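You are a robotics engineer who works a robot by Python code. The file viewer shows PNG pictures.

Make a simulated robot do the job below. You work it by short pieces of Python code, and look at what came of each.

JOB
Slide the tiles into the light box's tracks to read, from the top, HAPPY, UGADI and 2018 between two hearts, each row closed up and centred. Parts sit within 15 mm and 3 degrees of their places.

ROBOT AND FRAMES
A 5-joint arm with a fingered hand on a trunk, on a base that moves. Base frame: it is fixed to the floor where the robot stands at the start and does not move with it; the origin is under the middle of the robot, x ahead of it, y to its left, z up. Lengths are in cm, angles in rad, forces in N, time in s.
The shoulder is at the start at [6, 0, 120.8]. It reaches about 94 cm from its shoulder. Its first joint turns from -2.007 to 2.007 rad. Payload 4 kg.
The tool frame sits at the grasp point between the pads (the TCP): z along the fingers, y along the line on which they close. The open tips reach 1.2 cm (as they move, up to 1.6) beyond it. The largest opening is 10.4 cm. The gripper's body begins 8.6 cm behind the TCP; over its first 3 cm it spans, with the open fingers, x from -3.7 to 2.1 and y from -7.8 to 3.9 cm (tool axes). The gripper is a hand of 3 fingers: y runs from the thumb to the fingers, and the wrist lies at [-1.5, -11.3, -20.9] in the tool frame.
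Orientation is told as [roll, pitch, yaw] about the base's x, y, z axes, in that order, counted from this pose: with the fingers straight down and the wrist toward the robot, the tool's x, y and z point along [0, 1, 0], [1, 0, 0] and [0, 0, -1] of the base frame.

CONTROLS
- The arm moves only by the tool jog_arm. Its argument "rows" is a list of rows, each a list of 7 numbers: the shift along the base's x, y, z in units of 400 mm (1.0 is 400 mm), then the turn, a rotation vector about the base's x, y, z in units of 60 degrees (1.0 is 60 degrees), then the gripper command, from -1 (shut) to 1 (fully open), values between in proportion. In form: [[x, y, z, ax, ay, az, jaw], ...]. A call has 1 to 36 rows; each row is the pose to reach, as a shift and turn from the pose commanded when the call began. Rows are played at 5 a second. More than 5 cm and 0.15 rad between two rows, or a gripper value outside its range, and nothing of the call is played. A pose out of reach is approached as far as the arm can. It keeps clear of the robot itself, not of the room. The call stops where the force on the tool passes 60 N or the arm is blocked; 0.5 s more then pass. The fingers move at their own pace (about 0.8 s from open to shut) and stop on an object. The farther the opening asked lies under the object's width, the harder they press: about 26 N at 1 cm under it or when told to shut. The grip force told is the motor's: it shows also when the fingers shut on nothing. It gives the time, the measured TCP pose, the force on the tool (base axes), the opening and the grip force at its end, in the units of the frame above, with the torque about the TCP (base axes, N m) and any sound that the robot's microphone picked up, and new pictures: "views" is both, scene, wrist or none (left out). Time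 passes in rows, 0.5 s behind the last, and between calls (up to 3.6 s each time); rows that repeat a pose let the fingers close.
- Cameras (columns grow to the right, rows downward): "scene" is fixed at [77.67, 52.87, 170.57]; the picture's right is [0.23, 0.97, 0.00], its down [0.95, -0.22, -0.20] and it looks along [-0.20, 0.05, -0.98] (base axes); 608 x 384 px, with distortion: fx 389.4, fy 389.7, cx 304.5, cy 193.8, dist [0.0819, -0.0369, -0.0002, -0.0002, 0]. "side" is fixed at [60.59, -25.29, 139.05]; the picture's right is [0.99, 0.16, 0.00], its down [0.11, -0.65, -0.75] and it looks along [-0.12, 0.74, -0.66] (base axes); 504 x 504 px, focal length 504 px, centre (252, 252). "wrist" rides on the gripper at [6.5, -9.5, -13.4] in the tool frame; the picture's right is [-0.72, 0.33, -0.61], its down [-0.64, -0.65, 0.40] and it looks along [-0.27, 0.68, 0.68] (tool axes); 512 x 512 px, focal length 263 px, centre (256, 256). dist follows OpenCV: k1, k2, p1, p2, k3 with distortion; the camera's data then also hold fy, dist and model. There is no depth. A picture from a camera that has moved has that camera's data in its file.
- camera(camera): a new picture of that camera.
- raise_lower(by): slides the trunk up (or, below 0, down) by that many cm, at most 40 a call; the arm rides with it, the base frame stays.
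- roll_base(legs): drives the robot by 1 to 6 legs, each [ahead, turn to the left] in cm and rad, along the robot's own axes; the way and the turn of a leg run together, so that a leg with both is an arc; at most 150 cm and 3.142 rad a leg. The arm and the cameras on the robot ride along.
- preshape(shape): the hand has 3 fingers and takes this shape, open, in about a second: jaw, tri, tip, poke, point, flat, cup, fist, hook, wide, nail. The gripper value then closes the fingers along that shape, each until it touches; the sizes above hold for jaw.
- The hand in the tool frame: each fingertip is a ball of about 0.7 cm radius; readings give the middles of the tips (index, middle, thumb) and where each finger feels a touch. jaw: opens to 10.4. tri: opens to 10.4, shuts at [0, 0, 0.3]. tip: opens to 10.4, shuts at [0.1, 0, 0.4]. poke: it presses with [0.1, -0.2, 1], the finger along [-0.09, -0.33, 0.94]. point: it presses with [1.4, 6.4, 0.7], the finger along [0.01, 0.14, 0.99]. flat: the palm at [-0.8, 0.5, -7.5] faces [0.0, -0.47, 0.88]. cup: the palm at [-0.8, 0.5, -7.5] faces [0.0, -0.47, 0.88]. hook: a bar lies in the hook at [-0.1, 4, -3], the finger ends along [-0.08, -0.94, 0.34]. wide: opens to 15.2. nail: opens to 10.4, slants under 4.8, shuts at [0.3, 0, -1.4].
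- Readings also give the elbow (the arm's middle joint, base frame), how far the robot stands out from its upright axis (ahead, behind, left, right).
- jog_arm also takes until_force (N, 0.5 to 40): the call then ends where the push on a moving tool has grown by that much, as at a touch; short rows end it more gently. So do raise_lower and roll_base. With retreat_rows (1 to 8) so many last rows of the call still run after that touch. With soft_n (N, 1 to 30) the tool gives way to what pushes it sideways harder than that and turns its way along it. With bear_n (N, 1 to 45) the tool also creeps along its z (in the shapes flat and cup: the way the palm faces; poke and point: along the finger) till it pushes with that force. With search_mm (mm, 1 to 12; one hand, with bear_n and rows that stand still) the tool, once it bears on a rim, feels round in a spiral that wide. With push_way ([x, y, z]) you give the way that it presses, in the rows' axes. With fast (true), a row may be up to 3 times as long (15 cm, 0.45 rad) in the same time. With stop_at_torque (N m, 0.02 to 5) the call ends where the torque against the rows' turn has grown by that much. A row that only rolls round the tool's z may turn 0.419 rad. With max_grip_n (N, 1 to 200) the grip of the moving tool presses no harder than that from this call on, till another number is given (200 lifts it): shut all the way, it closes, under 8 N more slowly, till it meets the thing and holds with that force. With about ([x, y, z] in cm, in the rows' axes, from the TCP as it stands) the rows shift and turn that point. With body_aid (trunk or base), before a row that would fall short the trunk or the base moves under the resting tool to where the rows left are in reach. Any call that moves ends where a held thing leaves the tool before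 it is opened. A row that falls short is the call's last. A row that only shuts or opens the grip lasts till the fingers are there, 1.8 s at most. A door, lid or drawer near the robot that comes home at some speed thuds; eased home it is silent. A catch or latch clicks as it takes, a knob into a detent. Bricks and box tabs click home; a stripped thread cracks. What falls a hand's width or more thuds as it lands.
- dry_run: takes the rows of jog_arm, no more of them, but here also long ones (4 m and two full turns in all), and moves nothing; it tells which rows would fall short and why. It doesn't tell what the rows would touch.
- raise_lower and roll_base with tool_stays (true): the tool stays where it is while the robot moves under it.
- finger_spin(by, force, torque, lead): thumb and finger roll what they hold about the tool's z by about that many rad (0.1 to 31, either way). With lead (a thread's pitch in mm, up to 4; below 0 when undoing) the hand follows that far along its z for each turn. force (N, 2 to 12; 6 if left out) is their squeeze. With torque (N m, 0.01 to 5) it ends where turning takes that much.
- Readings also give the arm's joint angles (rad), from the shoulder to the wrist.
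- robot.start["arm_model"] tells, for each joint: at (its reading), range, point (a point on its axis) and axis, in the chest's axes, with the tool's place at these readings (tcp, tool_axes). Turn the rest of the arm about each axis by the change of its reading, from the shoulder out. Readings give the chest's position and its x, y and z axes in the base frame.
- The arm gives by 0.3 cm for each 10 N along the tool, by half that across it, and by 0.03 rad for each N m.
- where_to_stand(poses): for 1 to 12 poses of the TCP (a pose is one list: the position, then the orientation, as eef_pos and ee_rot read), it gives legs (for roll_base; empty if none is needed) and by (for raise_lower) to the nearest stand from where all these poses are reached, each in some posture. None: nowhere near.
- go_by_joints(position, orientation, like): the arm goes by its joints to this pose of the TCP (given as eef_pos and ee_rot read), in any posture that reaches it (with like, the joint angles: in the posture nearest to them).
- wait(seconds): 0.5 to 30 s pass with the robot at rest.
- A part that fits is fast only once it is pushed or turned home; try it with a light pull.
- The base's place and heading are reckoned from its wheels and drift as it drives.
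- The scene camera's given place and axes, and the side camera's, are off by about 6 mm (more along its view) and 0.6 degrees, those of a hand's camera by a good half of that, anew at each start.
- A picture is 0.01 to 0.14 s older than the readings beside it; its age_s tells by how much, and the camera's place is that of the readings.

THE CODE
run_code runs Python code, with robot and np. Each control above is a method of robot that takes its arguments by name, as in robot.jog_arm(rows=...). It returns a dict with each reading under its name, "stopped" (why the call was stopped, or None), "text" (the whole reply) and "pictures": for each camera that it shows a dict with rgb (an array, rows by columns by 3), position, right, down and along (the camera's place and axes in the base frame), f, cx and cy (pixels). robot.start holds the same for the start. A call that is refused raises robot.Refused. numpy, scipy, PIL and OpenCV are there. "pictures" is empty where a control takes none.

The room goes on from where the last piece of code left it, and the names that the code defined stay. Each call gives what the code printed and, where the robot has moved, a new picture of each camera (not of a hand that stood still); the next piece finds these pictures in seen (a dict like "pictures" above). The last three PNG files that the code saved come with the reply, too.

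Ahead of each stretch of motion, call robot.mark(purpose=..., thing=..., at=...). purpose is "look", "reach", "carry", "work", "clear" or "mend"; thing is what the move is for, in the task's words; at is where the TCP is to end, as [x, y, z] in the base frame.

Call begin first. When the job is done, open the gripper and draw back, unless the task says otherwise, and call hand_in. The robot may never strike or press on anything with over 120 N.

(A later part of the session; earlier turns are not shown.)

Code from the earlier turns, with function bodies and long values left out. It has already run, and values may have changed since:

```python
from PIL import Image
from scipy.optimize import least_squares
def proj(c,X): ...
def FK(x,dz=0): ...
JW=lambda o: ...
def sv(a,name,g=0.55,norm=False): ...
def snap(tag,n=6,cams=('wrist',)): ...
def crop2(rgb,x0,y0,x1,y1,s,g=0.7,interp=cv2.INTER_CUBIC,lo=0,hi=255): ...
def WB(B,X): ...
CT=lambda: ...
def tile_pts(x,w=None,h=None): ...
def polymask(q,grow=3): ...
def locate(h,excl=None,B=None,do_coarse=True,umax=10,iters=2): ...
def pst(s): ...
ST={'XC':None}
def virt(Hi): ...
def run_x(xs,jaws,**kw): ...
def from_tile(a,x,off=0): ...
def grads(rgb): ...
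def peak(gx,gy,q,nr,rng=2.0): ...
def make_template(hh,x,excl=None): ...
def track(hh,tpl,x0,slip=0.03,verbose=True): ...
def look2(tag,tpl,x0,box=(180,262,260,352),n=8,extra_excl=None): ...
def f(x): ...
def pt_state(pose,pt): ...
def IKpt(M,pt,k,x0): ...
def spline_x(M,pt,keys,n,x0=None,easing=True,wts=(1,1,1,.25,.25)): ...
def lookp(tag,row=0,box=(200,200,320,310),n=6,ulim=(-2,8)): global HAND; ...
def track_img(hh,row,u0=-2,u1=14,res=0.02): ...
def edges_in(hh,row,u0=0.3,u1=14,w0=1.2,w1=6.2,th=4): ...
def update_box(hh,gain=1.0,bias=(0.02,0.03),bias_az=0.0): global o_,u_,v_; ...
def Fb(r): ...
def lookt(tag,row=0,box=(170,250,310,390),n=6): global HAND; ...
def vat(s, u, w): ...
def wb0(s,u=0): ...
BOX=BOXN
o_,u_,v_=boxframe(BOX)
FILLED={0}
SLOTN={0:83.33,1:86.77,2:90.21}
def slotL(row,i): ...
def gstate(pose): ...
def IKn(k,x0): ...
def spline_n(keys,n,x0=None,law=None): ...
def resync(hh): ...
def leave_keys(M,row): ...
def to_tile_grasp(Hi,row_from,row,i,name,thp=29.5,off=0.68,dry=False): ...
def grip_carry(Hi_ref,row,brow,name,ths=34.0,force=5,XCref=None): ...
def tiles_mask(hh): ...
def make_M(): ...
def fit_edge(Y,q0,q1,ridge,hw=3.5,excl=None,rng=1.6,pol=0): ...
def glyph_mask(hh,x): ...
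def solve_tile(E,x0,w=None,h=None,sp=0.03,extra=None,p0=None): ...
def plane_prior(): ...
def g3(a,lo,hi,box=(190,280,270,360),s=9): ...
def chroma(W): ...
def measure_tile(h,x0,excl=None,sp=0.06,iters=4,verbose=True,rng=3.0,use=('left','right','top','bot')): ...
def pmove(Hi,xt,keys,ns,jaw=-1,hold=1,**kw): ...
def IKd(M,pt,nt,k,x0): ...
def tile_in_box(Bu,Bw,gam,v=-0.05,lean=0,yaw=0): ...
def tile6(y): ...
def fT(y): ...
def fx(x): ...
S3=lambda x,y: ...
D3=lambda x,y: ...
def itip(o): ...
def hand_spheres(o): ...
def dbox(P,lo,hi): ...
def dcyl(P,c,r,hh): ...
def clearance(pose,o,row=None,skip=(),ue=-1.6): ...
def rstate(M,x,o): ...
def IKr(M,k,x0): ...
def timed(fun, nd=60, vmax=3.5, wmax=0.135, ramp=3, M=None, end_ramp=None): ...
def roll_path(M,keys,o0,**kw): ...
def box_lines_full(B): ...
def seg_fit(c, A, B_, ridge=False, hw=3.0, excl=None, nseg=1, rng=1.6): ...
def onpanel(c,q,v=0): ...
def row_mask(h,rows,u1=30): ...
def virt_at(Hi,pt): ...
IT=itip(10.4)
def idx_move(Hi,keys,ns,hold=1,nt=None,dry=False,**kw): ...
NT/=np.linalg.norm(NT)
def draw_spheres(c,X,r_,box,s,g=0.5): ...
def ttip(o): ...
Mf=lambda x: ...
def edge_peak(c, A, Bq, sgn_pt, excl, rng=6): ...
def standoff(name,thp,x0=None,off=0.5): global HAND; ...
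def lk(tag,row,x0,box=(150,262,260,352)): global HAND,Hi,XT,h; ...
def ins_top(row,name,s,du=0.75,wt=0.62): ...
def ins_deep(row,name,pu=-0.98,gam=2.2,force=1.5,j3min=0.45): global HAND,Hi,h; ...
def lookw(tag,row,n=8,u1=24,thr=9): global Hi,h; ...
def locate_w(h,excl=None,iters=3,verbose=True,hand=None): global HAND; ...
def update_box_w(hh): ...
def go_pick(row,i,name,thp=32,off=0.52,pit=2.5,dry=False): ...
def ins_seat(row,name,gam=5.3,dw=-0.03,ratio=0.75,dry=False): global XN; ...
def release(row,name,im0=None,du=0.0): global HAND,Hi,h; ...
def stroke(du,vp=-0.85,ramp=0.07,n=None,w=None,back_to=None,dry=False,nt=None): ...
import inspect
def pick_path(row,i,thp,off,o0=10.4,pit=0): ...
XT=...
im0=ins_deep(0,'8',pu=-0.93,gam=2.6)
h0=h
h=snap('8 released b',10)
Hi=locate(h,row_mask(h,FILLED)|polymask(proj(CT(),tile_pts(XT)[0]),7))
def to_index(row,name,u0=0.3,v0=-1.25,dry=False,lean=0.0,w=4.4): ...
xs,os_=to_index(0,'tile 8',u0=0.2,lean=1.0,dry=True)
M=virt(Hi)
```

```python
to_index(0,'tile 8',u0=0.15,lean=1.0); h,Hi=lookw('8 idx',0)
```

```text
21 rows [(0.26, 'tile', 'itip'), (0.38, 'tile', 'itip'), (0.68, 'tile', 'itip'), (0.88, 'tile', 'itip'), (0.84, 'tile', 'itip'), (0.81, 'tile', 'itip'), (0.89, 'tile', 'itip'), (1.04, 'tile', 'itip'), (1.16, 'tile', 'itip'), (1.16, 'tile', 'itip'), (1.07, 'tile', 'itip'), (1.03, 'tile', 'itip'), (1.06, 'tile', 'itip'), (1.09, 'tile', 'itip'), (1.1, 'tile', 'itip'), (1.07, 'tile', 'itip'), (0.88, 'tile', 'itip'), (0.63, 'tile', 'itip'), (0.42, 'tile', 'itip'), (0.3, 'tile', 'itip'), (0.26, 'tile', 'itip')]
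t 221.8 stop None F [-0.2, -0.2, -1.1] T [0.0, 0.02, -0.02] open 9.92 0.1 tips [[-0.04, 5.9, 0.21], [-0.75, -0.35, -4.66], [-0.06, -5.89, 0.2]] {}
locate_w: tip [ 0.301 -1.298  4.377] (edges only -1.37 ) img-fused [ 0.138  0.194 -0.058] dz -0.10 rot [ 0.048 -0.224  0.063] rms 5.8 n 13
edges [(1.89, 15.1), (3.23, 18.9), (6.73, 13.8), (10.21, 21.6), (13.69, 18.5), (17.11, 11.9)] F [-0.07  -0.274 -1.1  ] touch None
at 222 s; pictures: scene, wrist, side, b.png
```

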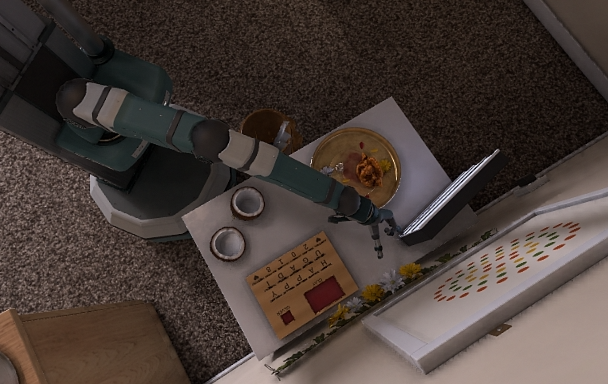

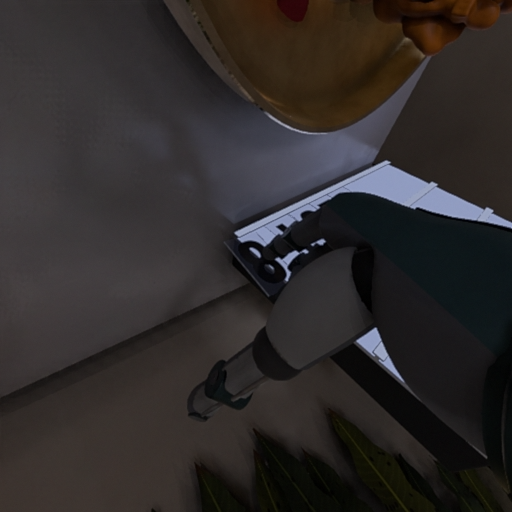

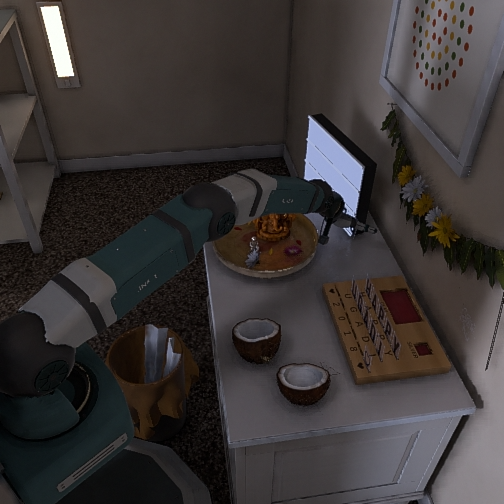

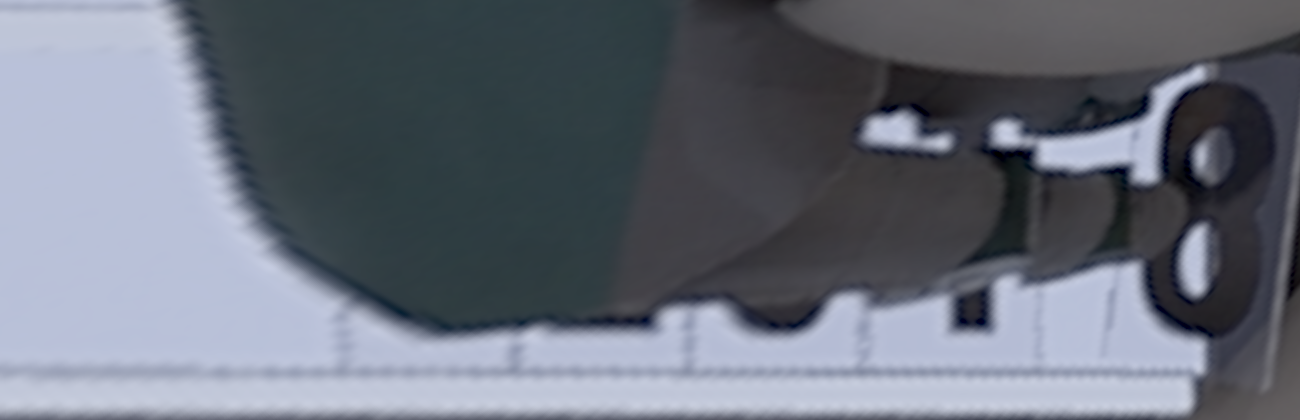

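```python
Hi=update_box_w(h)
robot.mark(purpose='work',thing='tile 8',at=[float(v) for v in FK(ST['XC'])[0]+5.0*u_])
stroke(5.0,vp=-0.85,ramp=0.07,n=8)
h,Hi=lookw('8 pushed',0,u1=26)
```

```text
box now: shift [1.141 1.882] az 30.1
11 rows, end [-0.106  1.519  0.353  0.412 -1.609] [(0.67, 'lips', 'mPIP'), (0.88, 'panel', 'mPIP'), (2.6, 'ganesha', 'body')]
t 224.5 stop None F [0.0, -0.4, 0.0] T [-0.03, -0.02, 0.02] open 9.17 0.0 tips [[0.07, 5.84, 0.13], [-0.75, -0.35, -4.66], [-0.06, -5.89, 0.2]] {'touch': [[-0.27, 5.64, 0.82], None, None]}
locate_w: tip [ 5.349 -0.861  4.297] (edges only -0.92 ) img-fused [ 0.109 -0.044 -0.057] dz -0.15 rot [ 0.203 -0.248 -0.746] rms 5.9 n 15
edges [(1.03, 26.0), (4.39, 18.6), (5.07, 18.2), (8.49, 30.1), (11.93, 21.8), (15.37, 19.7), (18.79, 15.3)] F [-0.346 -0.201  0.   ] touch [[-0.27, 5.64, 0.82], None, None]
at 225 s; pictures: scene, wrist, side, b.png
```

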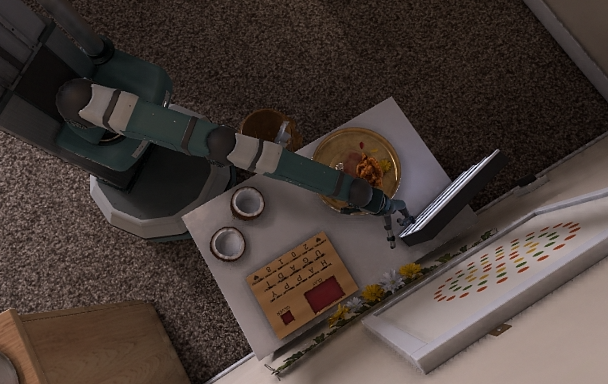

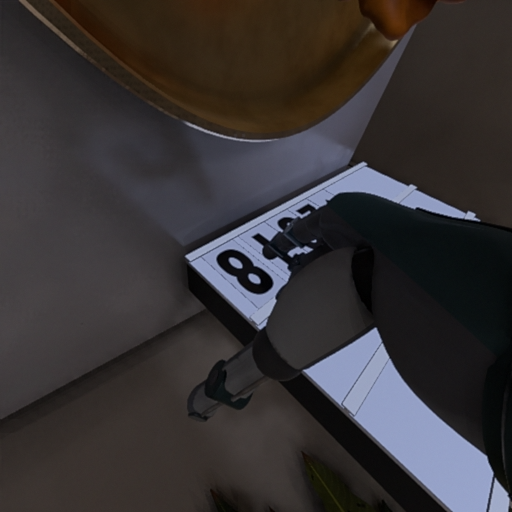

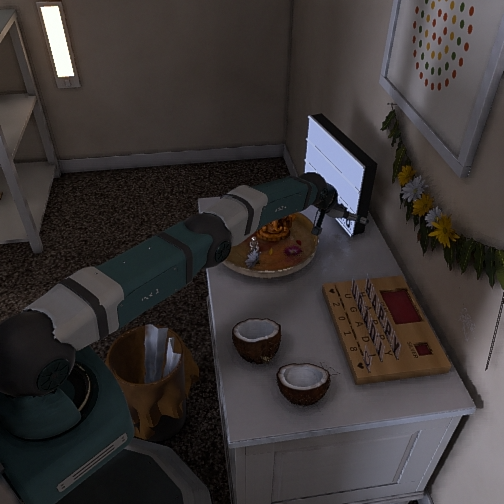

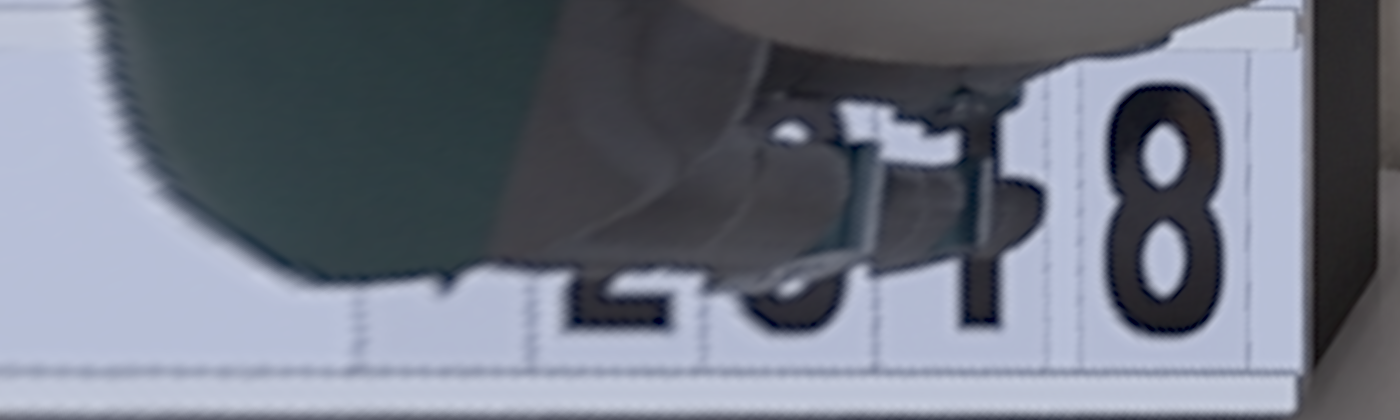

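```python
Hi=update_box_w(h)
robot.mark(purpose='reach',thing='tile 8',at=[float(v) for v in FK(ST['XC'])[0]-5.1*u_-0.4*v_])
idx_move(Hi,[(5.4,-1.45,4.3),(5.1,-2.05,4.3),(2.2,-2.25,4.2),(0.45,-1.75,4.05),(0.2,-1.2,4.0)],[1,1,2,2,2],nt=NT)
h,Hi=lookw('8 pre2',0,u1=26)
```

```text
box now: shift [1.126 1.98 ] az 30.3
end [-0.057  1.332  0.709  0.288 -1.683] [(1.11, 'lips', 'mPIP'), (1.33, 'panel', 'mPIP'), (3.25, 'table', 'itip')]
t 227.7 stop None F [-0.5, 0.5, 0.3] T [0.0, 0.0, 0.04] open 9.97 0.1 tips [[0.07, 5.84, 0.13], [-0.75, -0.35, -4.66], [-0.06, -5.89, 0.2]] {}
locate_w: tip [ 0.241 -1.361  4.018] (edges only -1.36 ) img-fused [ 0.142 -0.195 -0.012] dz -0.06 rot [ 0.087 -0.215 -1.042] rms 5.4 n 12
edges [(1.07, 28.6), (4.39, 24.9), (4.87, 23.1), (18.79, 11.8)] F [ 0.684 -0.179  0.3  ] touch None
at 228 s; pictures: scene, wrist, side, b.png
```

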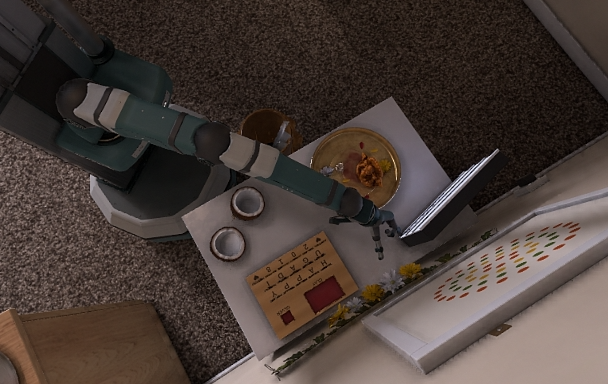

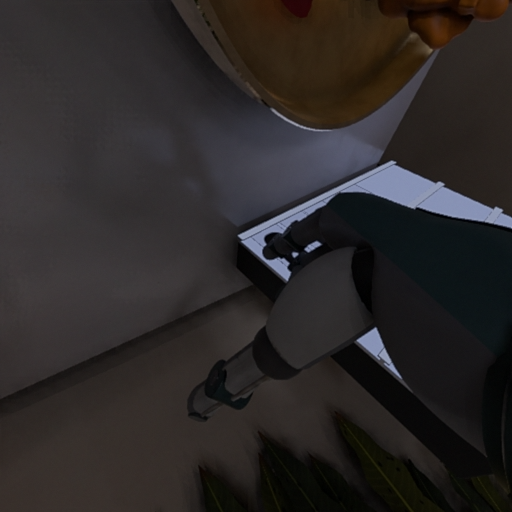

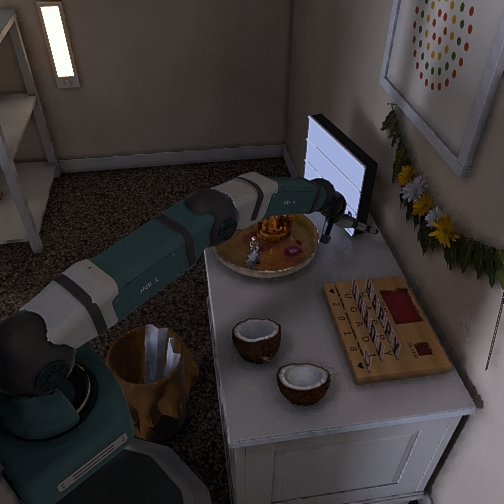

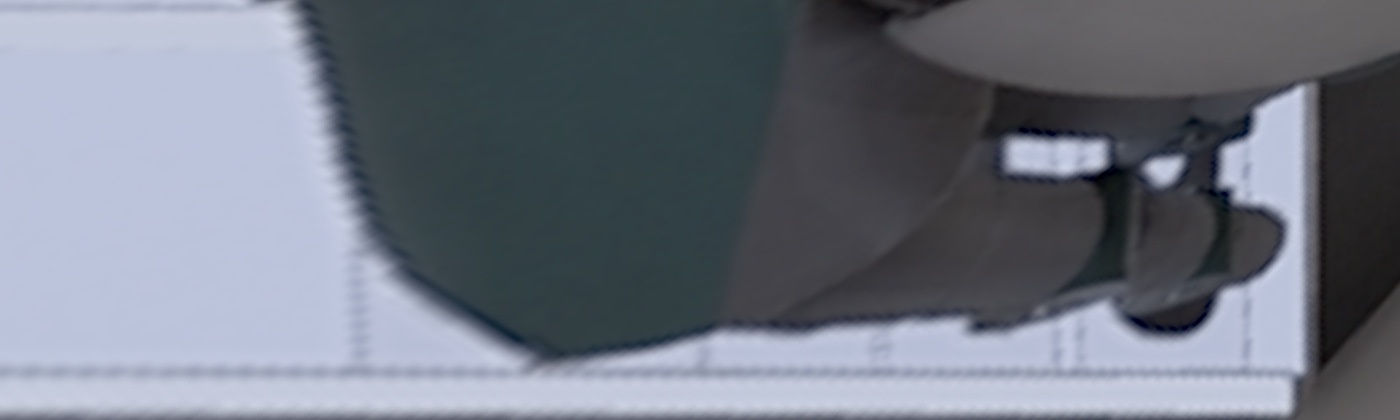

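```python
M=virt_at(Hi,IT)
def tipb(x,M=None):
    p,R=(M or FK)(x); return WB(BOX,p+R@IT)
for x in (ST['XC'],np.array([-0.106,1.519,0.353,0.412,-1.609])):
    J=np.array([(tipb(x+1e-4*np.eye(5)[i],M)-tipb(x,M))/1e-4 for i in range(5)]); print(x); print(J)
    for d in ([1,0,0],[0,-1,0]):
        x2,e=IKd(M,IT,M(x)[1].T@v_,tipb(x,M)+0.1*np.array(d),x); dq=(x2-x)/0.1; print(d,'dq',dq,'v parts',dq*J[:,1])
```

```text
[-0.057  1.332  0.709  0.288 -1.683]
[[-75.981  39.937  -0.002]
 [-12.912 -25.143 -85.83 ]
 [-14.92  -29.051 -51.978]
 [ -9.102 -17.722 -18.67 ]
 [  1.708  -0.245   0.594]]
[1, 0, 0] dq [-0.01   0.023 -0.043  0.015  0.015] v parts [-0.402 -0.573  1.241 -0.26  -0.004]
[0, -1, 0] dq [-0.005 -0.053  0.108 -0.058  0.008] v parts [-0.207  1.323 -3.13   1.025 -0.002]
[-0.106  1.519  0.353  0.412 -1.609]
[[-76.307  45.115  -0.003]
 [-13.972 -24.212 -88.637]
 [-12.983 -22.497 -54.558]
 [ -9.508 -16.474 -19.584]
 [  1.663  -0.252   0.708]]
[1, 0, 0] dq [-0.01   0.091 -0.176  0.079  0.015] v parts [-0.429 -2.207  3.963 -1.299 -0.004]
[0, -1, 0] dq [-0.005 -0.17   0.339 -0.172  0.008] v parts [-0.248  4.123 -7.621  2.833 -0.002]
at 228 s; pictures: none, as the robot has not moved
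```

```python
Hi=update_box_w(h)
def IK3(M,k,x0):
    def f(y): x=x0.copy(); x[[0,1,3]]=y; return tipb(x,M)-k
    s=least_squares(f,x0[[0,1,3]]); assert np.linalg.norm(s.fun)<0.005,(k,s.fun); x=x0.copy(); x[[0,1,3]]=s.x; return x
def stroke2(du,vp=-0.80,ramp=0.02,n=None,w=None,dry=False,name=None):
    M=virt_at(Hi,IT); x=ST['XC']; k0=tipb(x,M); w=k0[2] if w is None else w
    cosf=lambda n:(1-np.cos(np.arange(1,n+1)/n*np.pi))/2
    K=[]; u0=k0[0]
    if vp-k0[1]>0.03:
        m=1 if vp-k0[1]<0.12 else 2 if vp-k0[1]<0.4 else 3; f=np.sin(np.arange(1,m+1)/m*np.pi/2)
        K+=[(k0[0]+0.05*a,k0[1]+(vp-k0[1])*a,k0[2]+(w-k0[2])*a) for a in f]; u0+=0.05
    n=n or max(3,int(round(2.5+abs(du)*1.0))); t=np.arange(1,n+1)/n
    K+=[(u0+du*a,vp+ramp*a,w) for a in cosf(n)]; xs=[]
    for k in K: x=IK3(M,np.array(k),x); xs.append(x)
    print(len(xs),'rows, end',x,'n',M(x)[1].T@v_,clearance(M(x),10.4,skip=[('panel','itip')])[:4])
    if dry: return xs
    if name: robot.mark(purpose='work',thing=name,at=[float(v) for v in FK(xs[-1])[0]])
    return run_x(xs,1.0)
def lift_x(x,a=1.0): return x+a*np.array([-0.004,0,0,0.04,0])
xs=stroke2(2.5,dry=True); xs=stroke2(4.5,dry=True)
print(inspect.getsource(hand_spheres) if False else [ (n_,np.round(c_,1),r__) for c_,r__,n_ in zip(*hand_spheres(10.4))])
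```

```text
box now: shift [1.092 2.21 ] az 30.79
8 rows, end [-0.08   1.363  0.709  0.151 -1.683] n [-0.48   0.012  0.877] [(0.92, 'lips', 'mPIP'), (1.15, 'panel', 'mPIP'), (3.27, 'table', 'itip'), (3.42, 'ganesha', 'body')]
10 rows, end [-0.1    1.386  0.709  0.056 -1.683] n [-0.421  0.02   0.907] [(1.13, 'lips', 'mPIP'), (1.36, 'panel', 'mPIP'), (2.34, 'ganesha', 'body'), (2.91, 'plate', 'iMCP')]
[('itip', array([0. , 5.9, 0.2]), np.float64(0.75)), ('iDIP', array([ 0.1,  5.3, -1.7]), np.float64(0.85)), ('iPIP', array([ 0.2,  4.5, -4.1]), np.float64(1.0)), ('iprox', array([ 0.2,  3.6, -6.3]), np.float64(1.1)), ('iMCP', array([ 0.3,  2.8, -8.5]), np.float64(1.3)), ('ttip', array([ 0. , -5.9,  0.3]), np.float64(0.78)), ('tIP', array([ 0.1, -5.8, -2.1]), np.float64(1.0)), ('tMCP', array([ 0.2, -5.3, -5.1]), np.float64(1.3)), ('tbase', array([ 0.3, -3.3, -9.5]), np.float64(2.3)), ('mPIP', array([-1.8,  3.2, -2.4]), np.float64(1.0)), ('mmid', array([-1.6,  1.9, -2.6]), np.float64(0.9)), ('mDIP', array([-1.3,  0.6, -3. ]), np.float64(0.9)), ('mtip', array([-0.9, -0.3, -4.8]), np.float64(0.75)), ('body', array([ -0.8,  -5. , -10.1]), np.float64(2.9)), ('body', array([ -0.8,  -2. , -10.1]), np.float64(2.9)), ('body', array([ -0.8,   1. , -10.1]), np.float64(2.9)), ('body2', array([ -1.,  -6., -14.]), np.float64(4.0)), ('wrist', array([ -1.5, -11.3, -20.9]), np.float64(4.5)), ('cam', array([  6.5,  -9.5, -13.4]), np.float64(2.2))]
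at 228 s; pictures: none, as the robot has not moved
```

```python
stroke2(2.4,vp=-0.81,ramp=0.02,name='tile 8')
h,Hi=lookw('8 pushed2',0,u1=26)
```

```text
8 rows, end [-0.079  1.362  0.709  0.156 -1.683] n [-0.483  0.011  0.875] [(0.92, 'lips', 'mPIP'), (1.15, 'panel', 'mPIP'), (3.27, 'table', 'itip'), (3.47, 'ganesha', 'body')]
t 229.6 stop None F [0.1, -0.3, 0.8] T [-0.01, 0.02, -0.01] open 9.97 0.0 tips [[0.07, 5.84, 0.13], [-0.75, -0.35, -4.66], [-0.06, -5.89, 0.2]] {'touch': [[-0.38, 6.19, 0.67], None, None]}
locate_w: tip [ 2.744 -0.844  4.056] (edges only -0.93 ) img-fused [ 0.043 -0.014 -0.084] dz -0.15 rot [ 0.128 -0.198 -0.588] rms 5.4 n 15
edges [(3.09, 18.3), (6.51, 26.4), (9.95, 22.2), (13.37, 18.2), (16.81, 18.1), (20.25, 11.0)] F [-0.309 -0.068  0.8  ] touch [[-0.38, 6.19, 0.67], None, None]
at 230 s; pictures: scene, wrist, side, b.png
```

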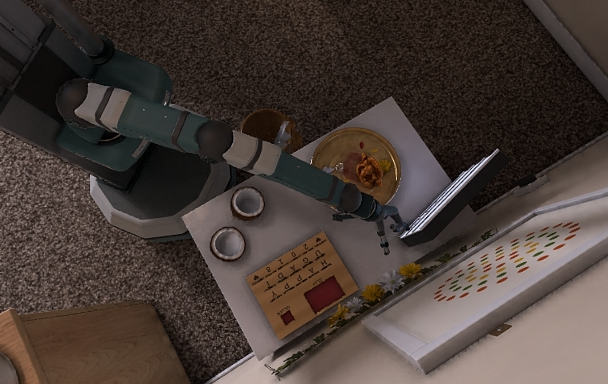

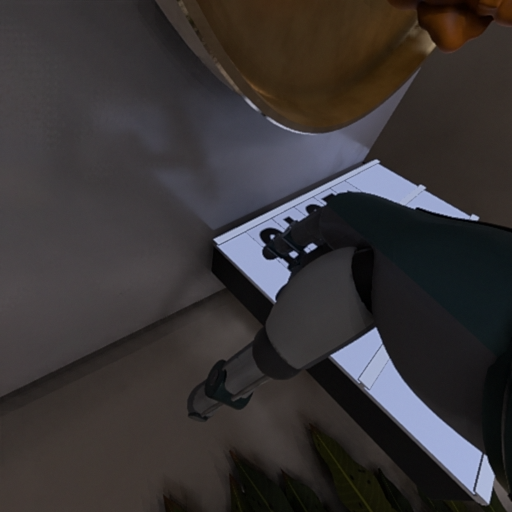

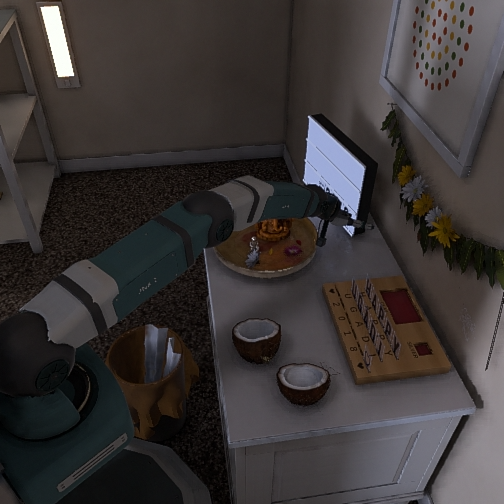

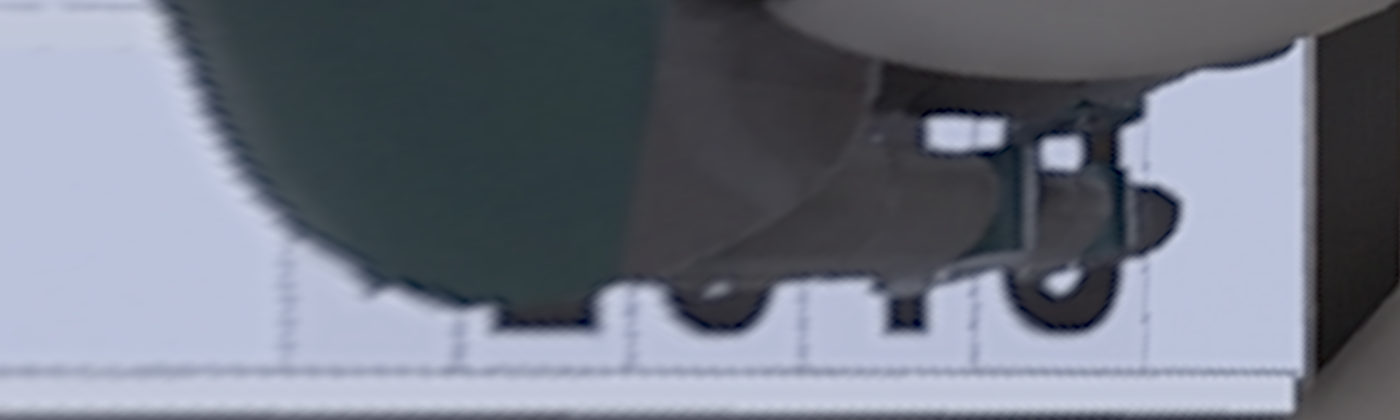

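```python
def pick_path(row,i,thp,off,o0=10.4,pit=0):
    dlt=ST['d']; N=SLOTN[row]; L=slotL(row,i)-1.70+off; g=np.array([N,L,57.35,thp,pit])-dlt[:5]; x=np.array([0.3,1.3,0.9,0.1,0.8]); out=[]
    for k in (g+[0.3*(92-N)*0.25,3.5,4.8,-3,0],g+[0,0.15,2.9,0,0],g+[0,0.04,1.4,0,0],g): x=IKn(k,x); out.append(rstate(FK,x,1.6))
    xc=ST['XC']; pre=[lift_x(xc,0.5),lift_x(xc,1.25)]
    try:
        ST['XC']=pre[-1]; k0=rstate(FK,ST['XC'],o0); kh=out[0]; w0=k0[2]
        mid=np.array([k0[0]*0.55+kh[0]*0.45,-4.5+(kh[1]+11)*0.3,max(w0+0.0,13.0)*0.55+0.45*kh[2]+0.6,k0[3]*.5+kh[3]*.5,k0[4]*.42+kh[4]*.58,2.5])
        keys=[k0+[-0.5,-0.7,0.5 if w0<8 else 0.1,0.5,3.0,0],np.array([k0[0]-3.5,-3.4,w0+3.2 if w0<8 else w0+0.3,k0[3]*.8+kh[3]*.2,k0[4]+24,8.0]),mid]+out
        xs,os_=roll_path(FK,keys,o0,vmax=3.0,ramp=2,end_ramp=7)
    finally: ST['XC']=xc
    return pre+xs,[o0]*2+os_
Hi=update_box_w(h)
xs,os_=go_pick(0,5,'right heart',thp=32,off=0.53,pit=2.5,dry=True)
for x,o_r in list(zip(xs,os_))[:7]+list(zip(xs,os_))[-7:]: print(np.round(rstate(FK,x,o_r),1),x,clearance(FK(x),o_r)[:2])
```

```text
box now: shift [1.134 2.253] az 30.83
29 rows; least clearance [(1.1, 'panel', 'itip'), (1.63, 'panel', 'itip'), (2.08, 'panel', 'itip')] first [-0.017 -0.403 -0.408]
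[  2.6  -1.3   3.8  38.7 -96.4  10.4] [-0.081  1.362  0.709  0.176 -1.683] [(0.48, 'panel', 'itip'), (1.37, 'lips', 'mPIP')]
[  2.5  -1.9   3.2  40.5 -96.4  10.4] [-0.084  1.362  0.709  0.206 -1.683] [(1.1, 'panel', 'itip'), (1.89, 'lips', 'mPIP')]
[  2.2  -2.5   3.5  40.9 -94.5  10.4] [-0.083  1.325  0.771  0.188 -1.65 ] [(1.63, 'panel', 'itip'), (2.37, 'lips', 'mPIP')]
[  1.4  -2.9   4.3  40.9 -88.8  10.1] [-0.075  1.268  0.863  0.154 -1.549] [(2.08, 'panel', 'itip'), (2.77, 'lips', 'mPIP')]
[  0.3  -3.2   5.3  40.8 -80.9   9.1] [-0.068  1.228  0.921  0.134 -1.412] [(2.3, 'panel', 'itip'), (2.62, 'lips', 'itip')]
[ -0.9  -3.4   6.3  40.7 -73.1   8.1] [-0.059  1.194  0.969  0.119 -1.276] [(2.51, 'lips', 'itip'), (2.61, 'panel', 'itip')]
[ -2.3  -3.7   7.2  40.7 -65.5   7.2] [-0.047  1.15   1.03   0.101 -1.144] [(3.3, 'lips', 'itip'), (3.5, 'panel', 'itip')]
[-38.2 -18.2  11.5  41.8  40.4   1.6] [ 0.441  0.594  2.064 -0.358  0.705] [(2.77, 'btiles', 'ttip'), (7.85, 'board', 'ttip')]
[-40.3 -19.2  11.   41.2  42.9   1.6] [ 0.478  0.596  2.105 -0.41   0.749] [(2.3, 'btiles', 'itip'), (7.31, 'board', 'ttip')]
[-41.7 -19.9   9.9  40.3  44.3   1.6] [ 0.505  0.619  2.132 -0.477  0.774] [(1.24, 'btiles', 'itip'), (6.25, 'board', 'ttip')]
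[-42.  -19.9   8.5  40.2  44.4   1.6] [ 0.509  0.657  2.127 -0.512  0.775] [(-0.16, 'btiles', 'itip'), (4.85, 'board', 'ttip')]
[-42.  -19.9   7.5  40.2  44.4   1.6] [ 0.51   0.686  2.12  -0.534  0.775] [(-0.75, 'btiles', 'itip'), (3.81, 'board', 'ttip')]
[-42.1 -20.    6.9  40.2  44.4   1.6] [ 0.51   0.703  2.115 -0.547  0.775] [(-0.75, 'btiles', 'itip'), (3.19, 'board', 'ttip')]
[-42.1 -20.    6.7  40.2  44.4   1.6] [ 0.51   0.709  2.114 -0.551  0.775] [(-0.75, 'btiles', 'itip'), (2.98, 'board', 'ttip')]
at 230 s; pictures: none, as the robot has not moved
```

```python
hp=go_pick(0,5,'right heart',thp=32,off=0.45,pit=2.5)
```

```text
29 rows; least clearance [(1.1, 'panel', 'itip'), (1.63, 'panel', 'itip'), (2.08, 'panel', 'itip')] first [-0.017 -0.403 -0.408]
t 235.7 stop None F [-0.4, -0.5, -0.2] T [0.05, -0.02, -0.03] open 1.82 0.0 tips [[0.13, 1.44, 0.36], [-0.93, -0.37, -4.68], [-0.03, -1.64, 0.33]] {}
  measured-planned [ 0.005 -0.007 -0.083 -0.381 -0.156  0.303]
  pinch [ 83.279  14.182  57.3    31.979   2.556 -26.822]
at 236 s; pictures: scene, wrist, side, a.png
```

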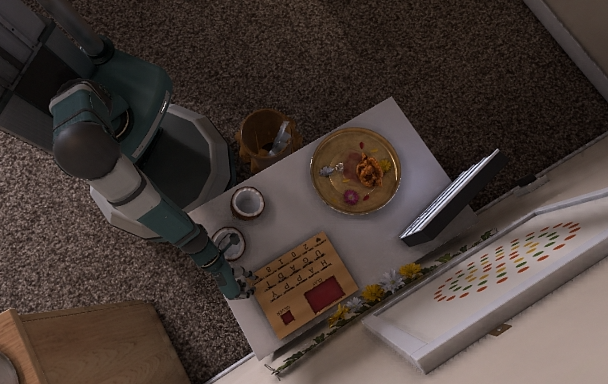

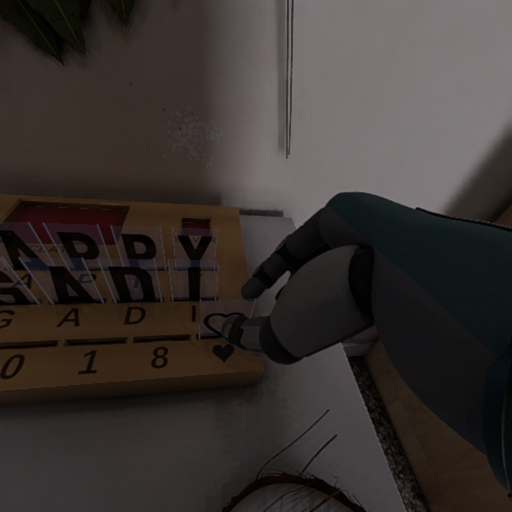

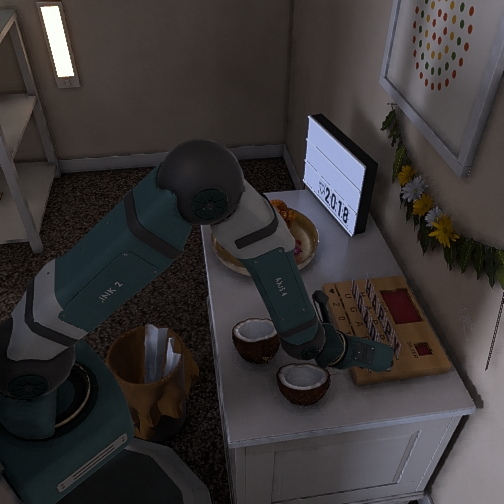

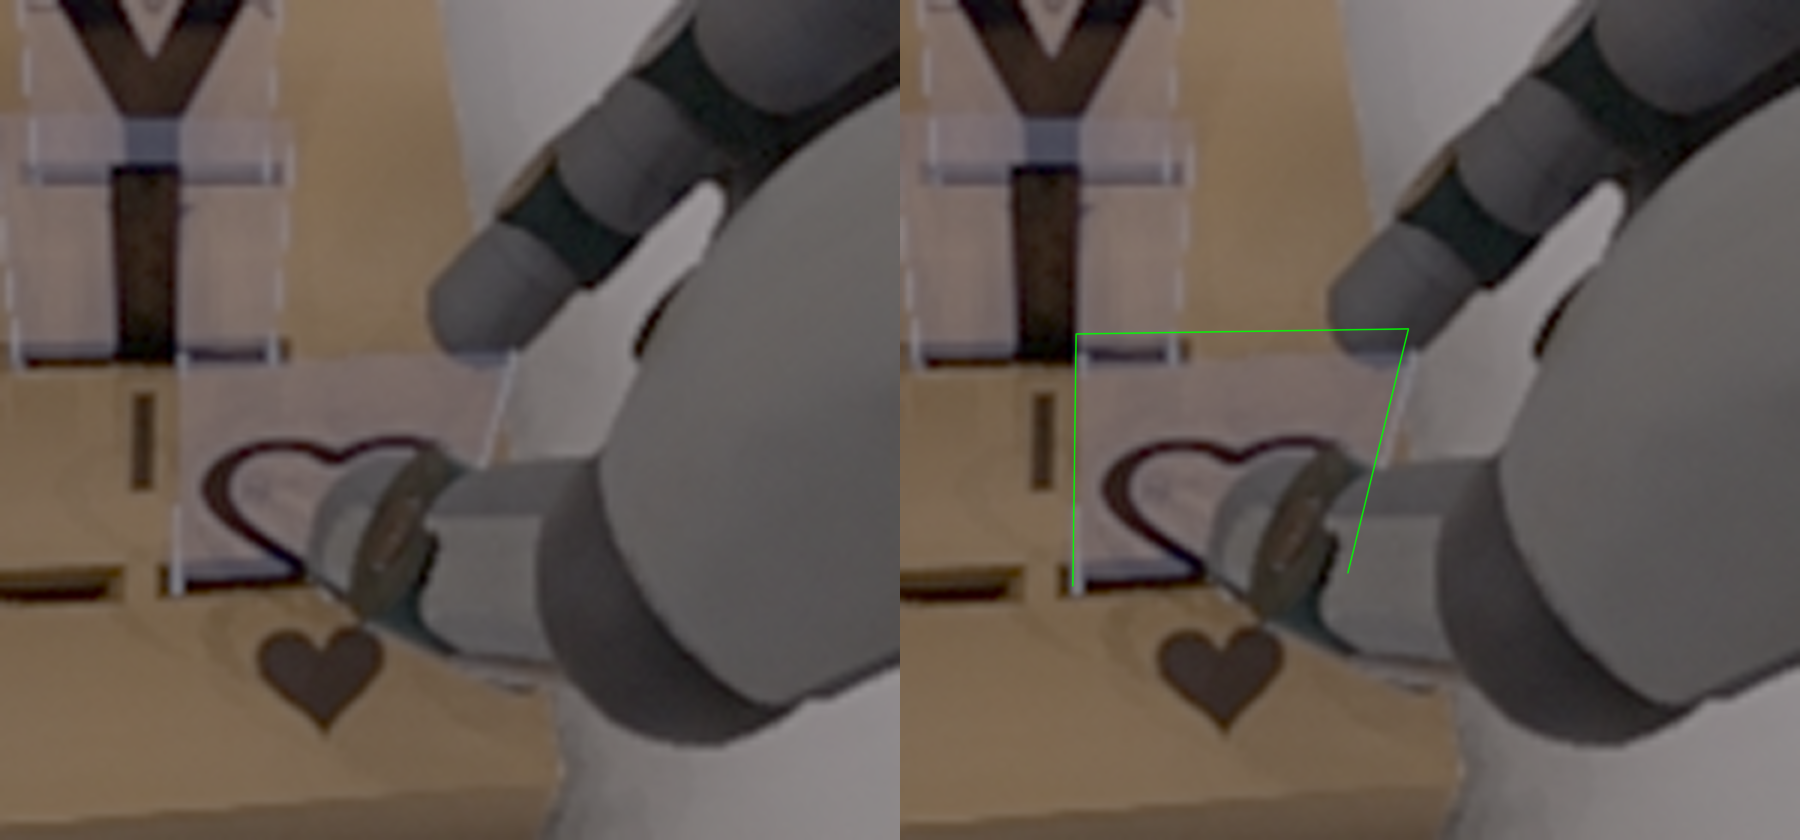

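```python
ST['M']=make_M()
if grip_carry(None,0,0,'right heart',ths=36.5): hs,Hi,XT,TPL=standoff('heart2',32,off=0.56)
```

```text
t 238.6 stop None F [1.0, -0.2, 0.4] T [0.01, 0.0, 0.06] open 0.01 4.5 tips [[0.13, 0.75, 0.45], [-0.85, -0.43, -5.2], [0.06, -0.43, 0.28]] {'mean force': [-0.05, 0.13, 0.0], 'touch': [[-0.08, 0.47, 0.3], None, [0.32, 0.08, 0.49]]}
t 243.7 stop None F [0.3, -0.9, -0.1] T [-0.01, 0.01, -0.01] open 0.01 4.7 tips [[0.07, 0.72, 0.42], [-0.84, -0.27, -5.56], [0.22, -0.41, 0.34]] {'touch': [[0.1, 0.35, 0.39], None, [0.17, 0.12, 0.37]]}
locate: rms 5.7 pinch in box [-4.784 -0.958  6.767] img-fused [ 0.061 -0.007 -0.06 ] rot [ 0.162 -0.124 -0.186]
  measured-planned [ 0.125 -0.018  0.024 -0.273 -0.145  0.032]
box now: shift [1.144 2.223] az 31.01
tile: ypr [ 8.585 -4.326 -8.734] grip [0.523 1.291 0.274] prior 0.316 chi2 1.4 sd [0.329 0.161] 0.036 edge sd {'left': 0.06, 'right': 0.15, 'top': 0.17, 'bot': 0.08}
pinch [ -4.861  -0.695   6.775  36.723   1.699 -16.425]
  T [-2.068 -0.334  8.306]  B [-1.481 -0.31   1.692]  BR [-4.86 -0.73  1.39]  TR [-5.45 -0.75  8.  ]  P [-4.818 -0.686  6.765]  gamma 5.06  yaw -7.06  pitch -0.42
at 244 s; pictures: scene, wrist, side, a.png
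```

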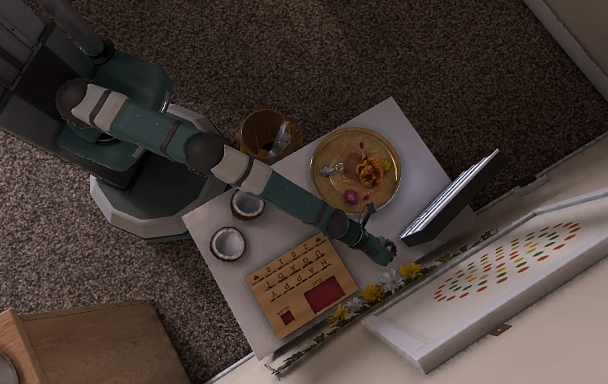

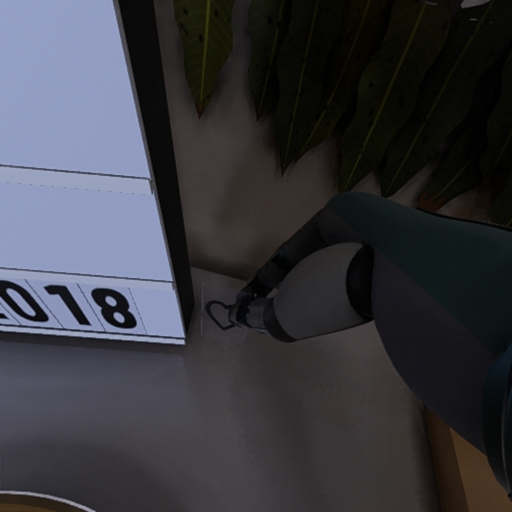

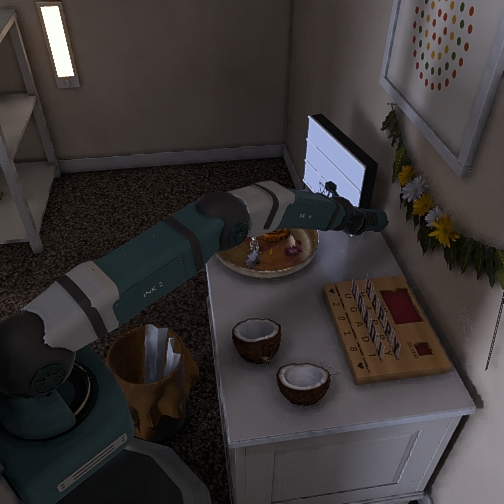

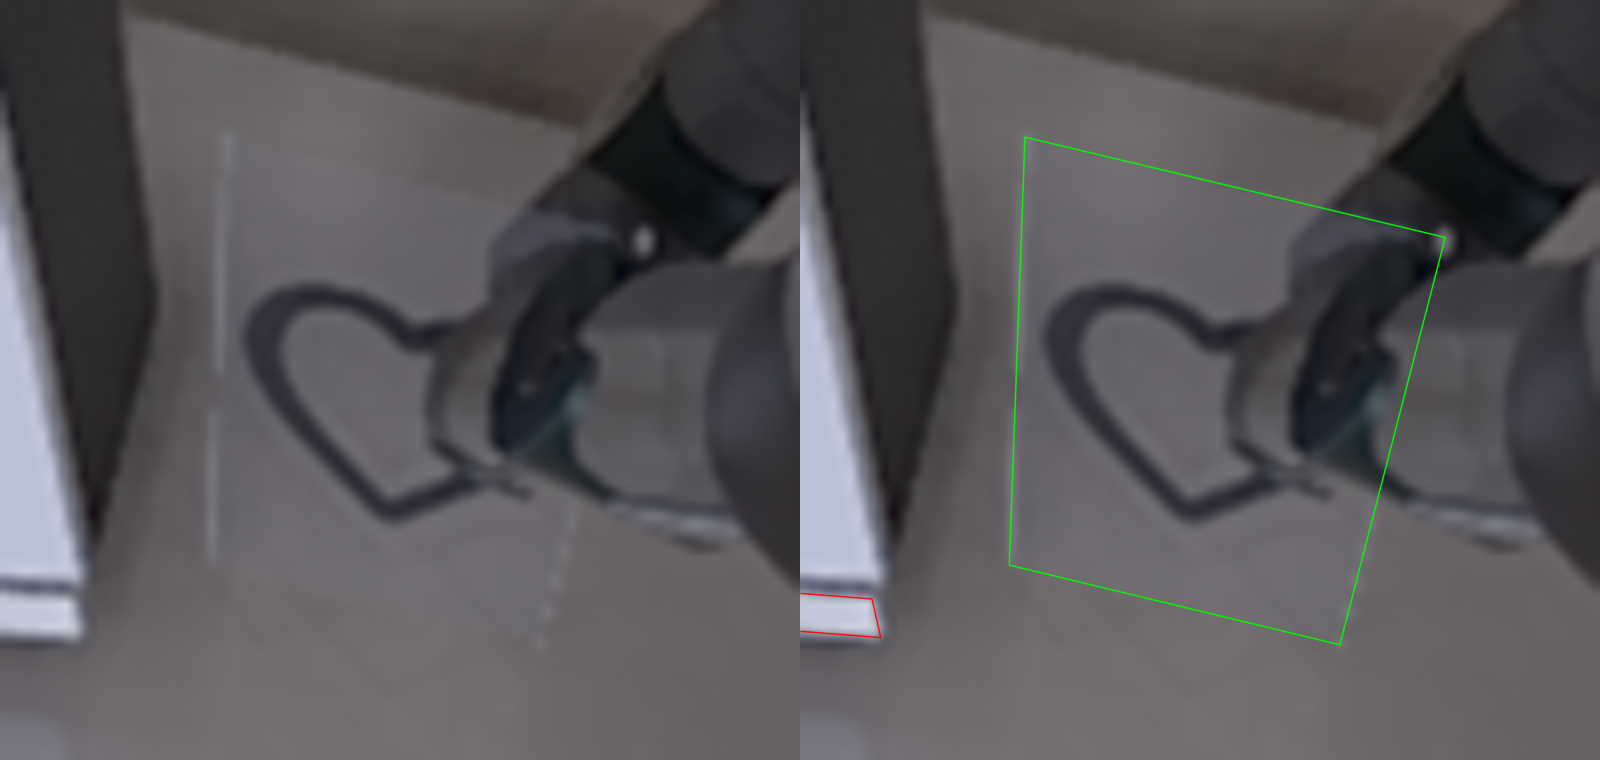

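```python
s=ins_seat(0,'heart2',dw=0.0)
```

```text
natural yaw -4.6 pitch 3.4, press to B.v 0.48 hand [ 37.527   5.028 -14.306] j3 0.7763007863146912
t 246.0 stop None F [-0.3, -0.3, 0.5] T [-0.01, -0.02, -0.01] open 0.01 4.9 tips [[0.07, 0.72, 0.42], [-0.84, -0.27, -5.56], [0.22, -0.41, 0.34]] {'touch': [[0.09, 0.36, 0.35], None, [0.08, 0.03, 0.37]]}
planned:
  T [-0.252  0.08   7.263]  B [0.33  0.477 0.66 ]  BR [-3.06  0.2   0.34]  TR [-3.65 -0.2   6.95]  P [-3.014 -0.082  5.712]  gamma 5.3  yaw -4.72  pitch 2.99
locate: rms 6.8 pinch in box [-3.003 -0.405  5.657] img-fused [0.055 0.052 0.024] rot [ 0.034 -0.12  -0.107]
track: ypr [11.282 -7.695 -7.524] grip [0.539 1.3   0.276] n 96 / 126 rms px 0.18 [('left', 1, [-0.2, 0.0]), ('left', 5, [0.3, -0.5]), ('right', 0, [-0.0, -0.0]), ('top', 0, [0.1, -0.1]), ('top', 5, [-0.3, -0.3]), ('bot', 0, [-0.2, -0.8])]
  T [-0.284 -0.049  7.253]  B [ 0.413 -0.016  0.65 ]  P [-3.012 -0.129  5.657]  gamma 6.03  yaw -1.7  pitch 0.1
  natural:
  T [-0.264  0.042  7.216]  B [0.306 0.41  0.61 ]  P [-3.028 -0.132  5.67 ]  gamma 5.18  yaw -4.86  pitch 2.74
  wb0 0.606 F [-0.103 -0.412  0.5  ] hand [ 37.367   4.794 -14.536]
at 246 s; pictures: scene, wrist, side, a.png
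```

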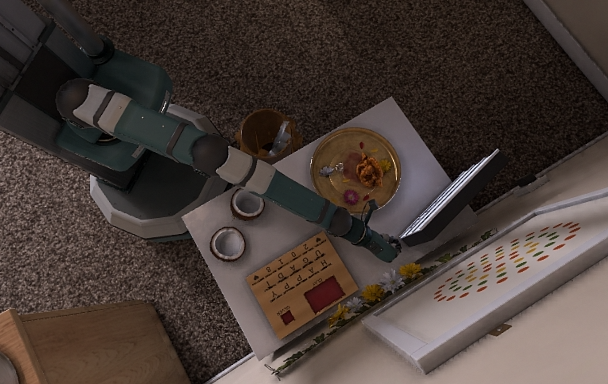

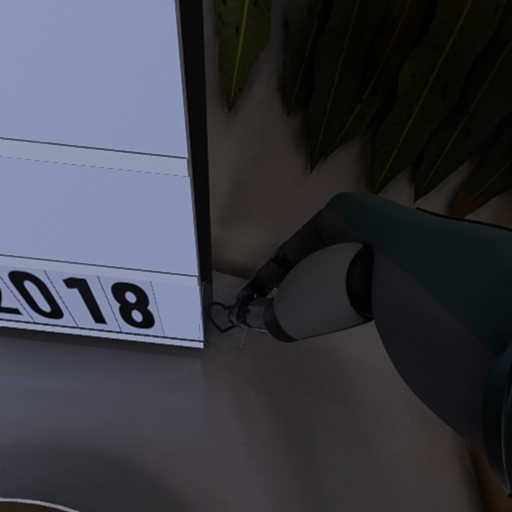

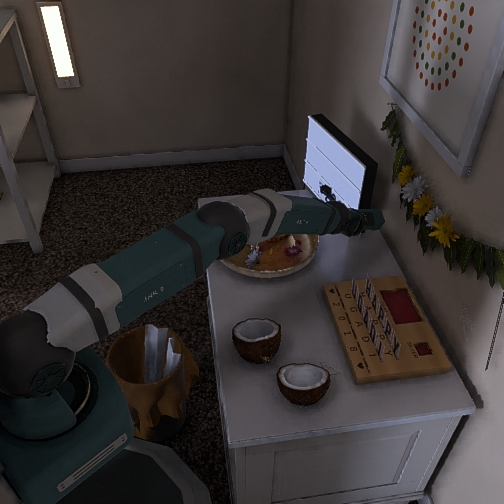

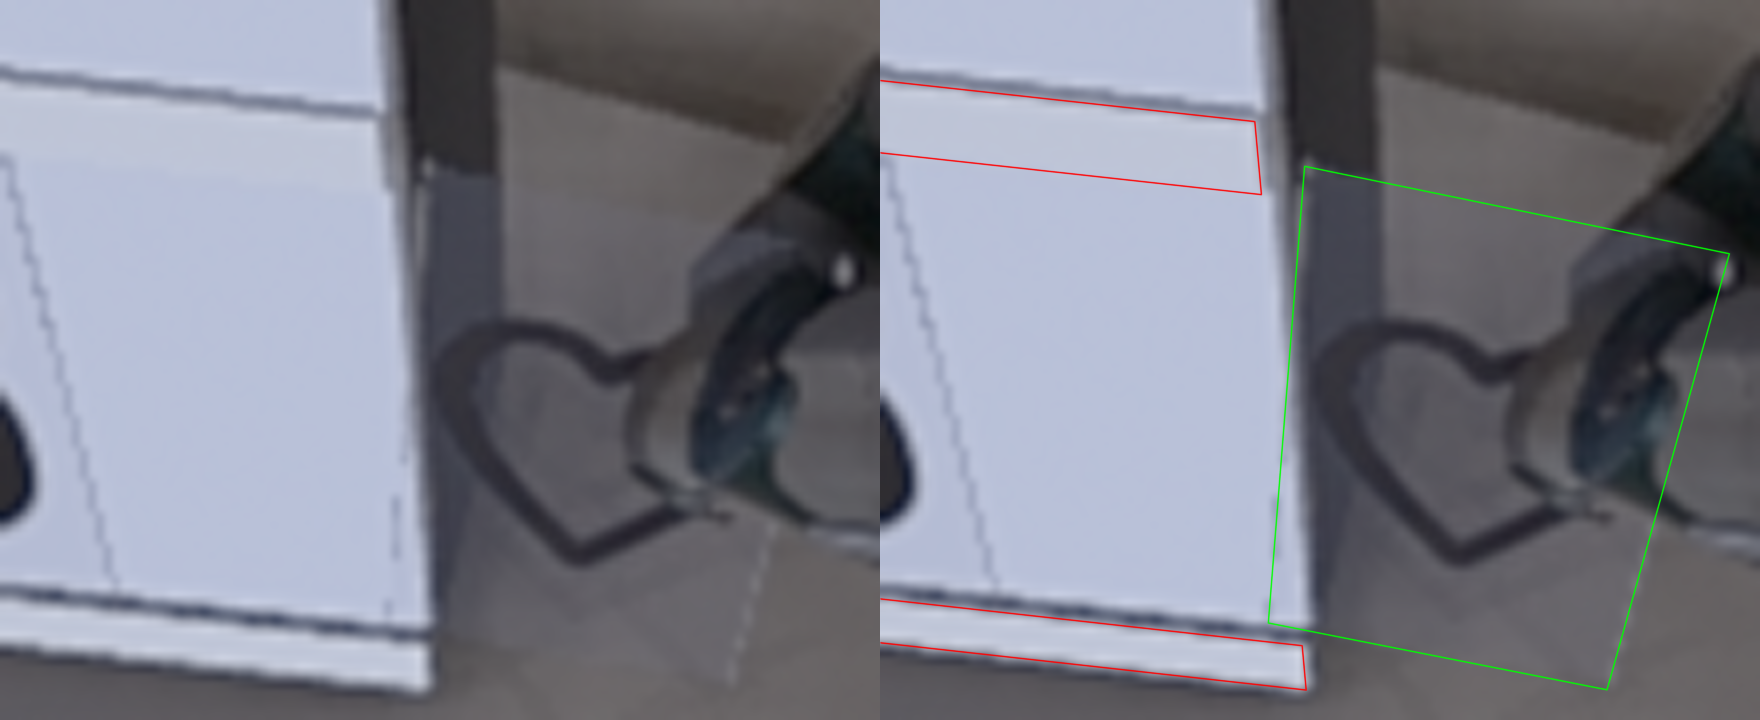

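```python
s=ins_top(0,'heart2',s,wt=0.68)
```

```text
t 247.1 stop None F [-0.5, 0.9, 0.2] T [0.02, -0.02, -0.01] open 0.01 4.7 tips [[0.07, 0.72, 0.42], [-0.84, -0.27, -5.56], [0.22, -0.41, 0.34]] {'touch': [[0.11, 0.34, 0.25], None, [0.08, 0.13, 0.47]]}
planned P: [ -2.262  -0.132   5.779  37.367   4.794 -14.061]
locate: rms 6.9 pinch in box [-2.238 -0.351  5.793] img-fused [ 0.002  0.    -0.061] rot [-0.01  -0.124 -0.108]
track: ypr [11.778 -7.955 -8.387] grip [0.59  1.291 0.277] n 63 / 126 rms px 0.22 [('left', 1, [0.8, 0.1]), ('right', 0, [0.0, -0.0]), ('top', 0, [0.2, -0.3]), ('top', 5, [-0.1, -0.0]), ('bot', 0, [0.1, -0.1])]
  T [ 0.47  -0.06   7.322]  B [ 1.034 -0.017  0.706]  P [-2.24  -0.074  5.795]  gamma 4.88  yaw -0.44  pitch 0.33
  natural:
  T [0.513 0.052 7.344]  B [1.061 0.456 0.739]  P [-2.259 -0.078  5.808]  gamma 4.98  yaw -4.12  pitch 3.12
  wb0 0.618 F [1.029 0.035 0.2  ] hand [ 37.235   5.203 -13.813]
at 247 s; pictures: scene, wrist, side, a.png
```

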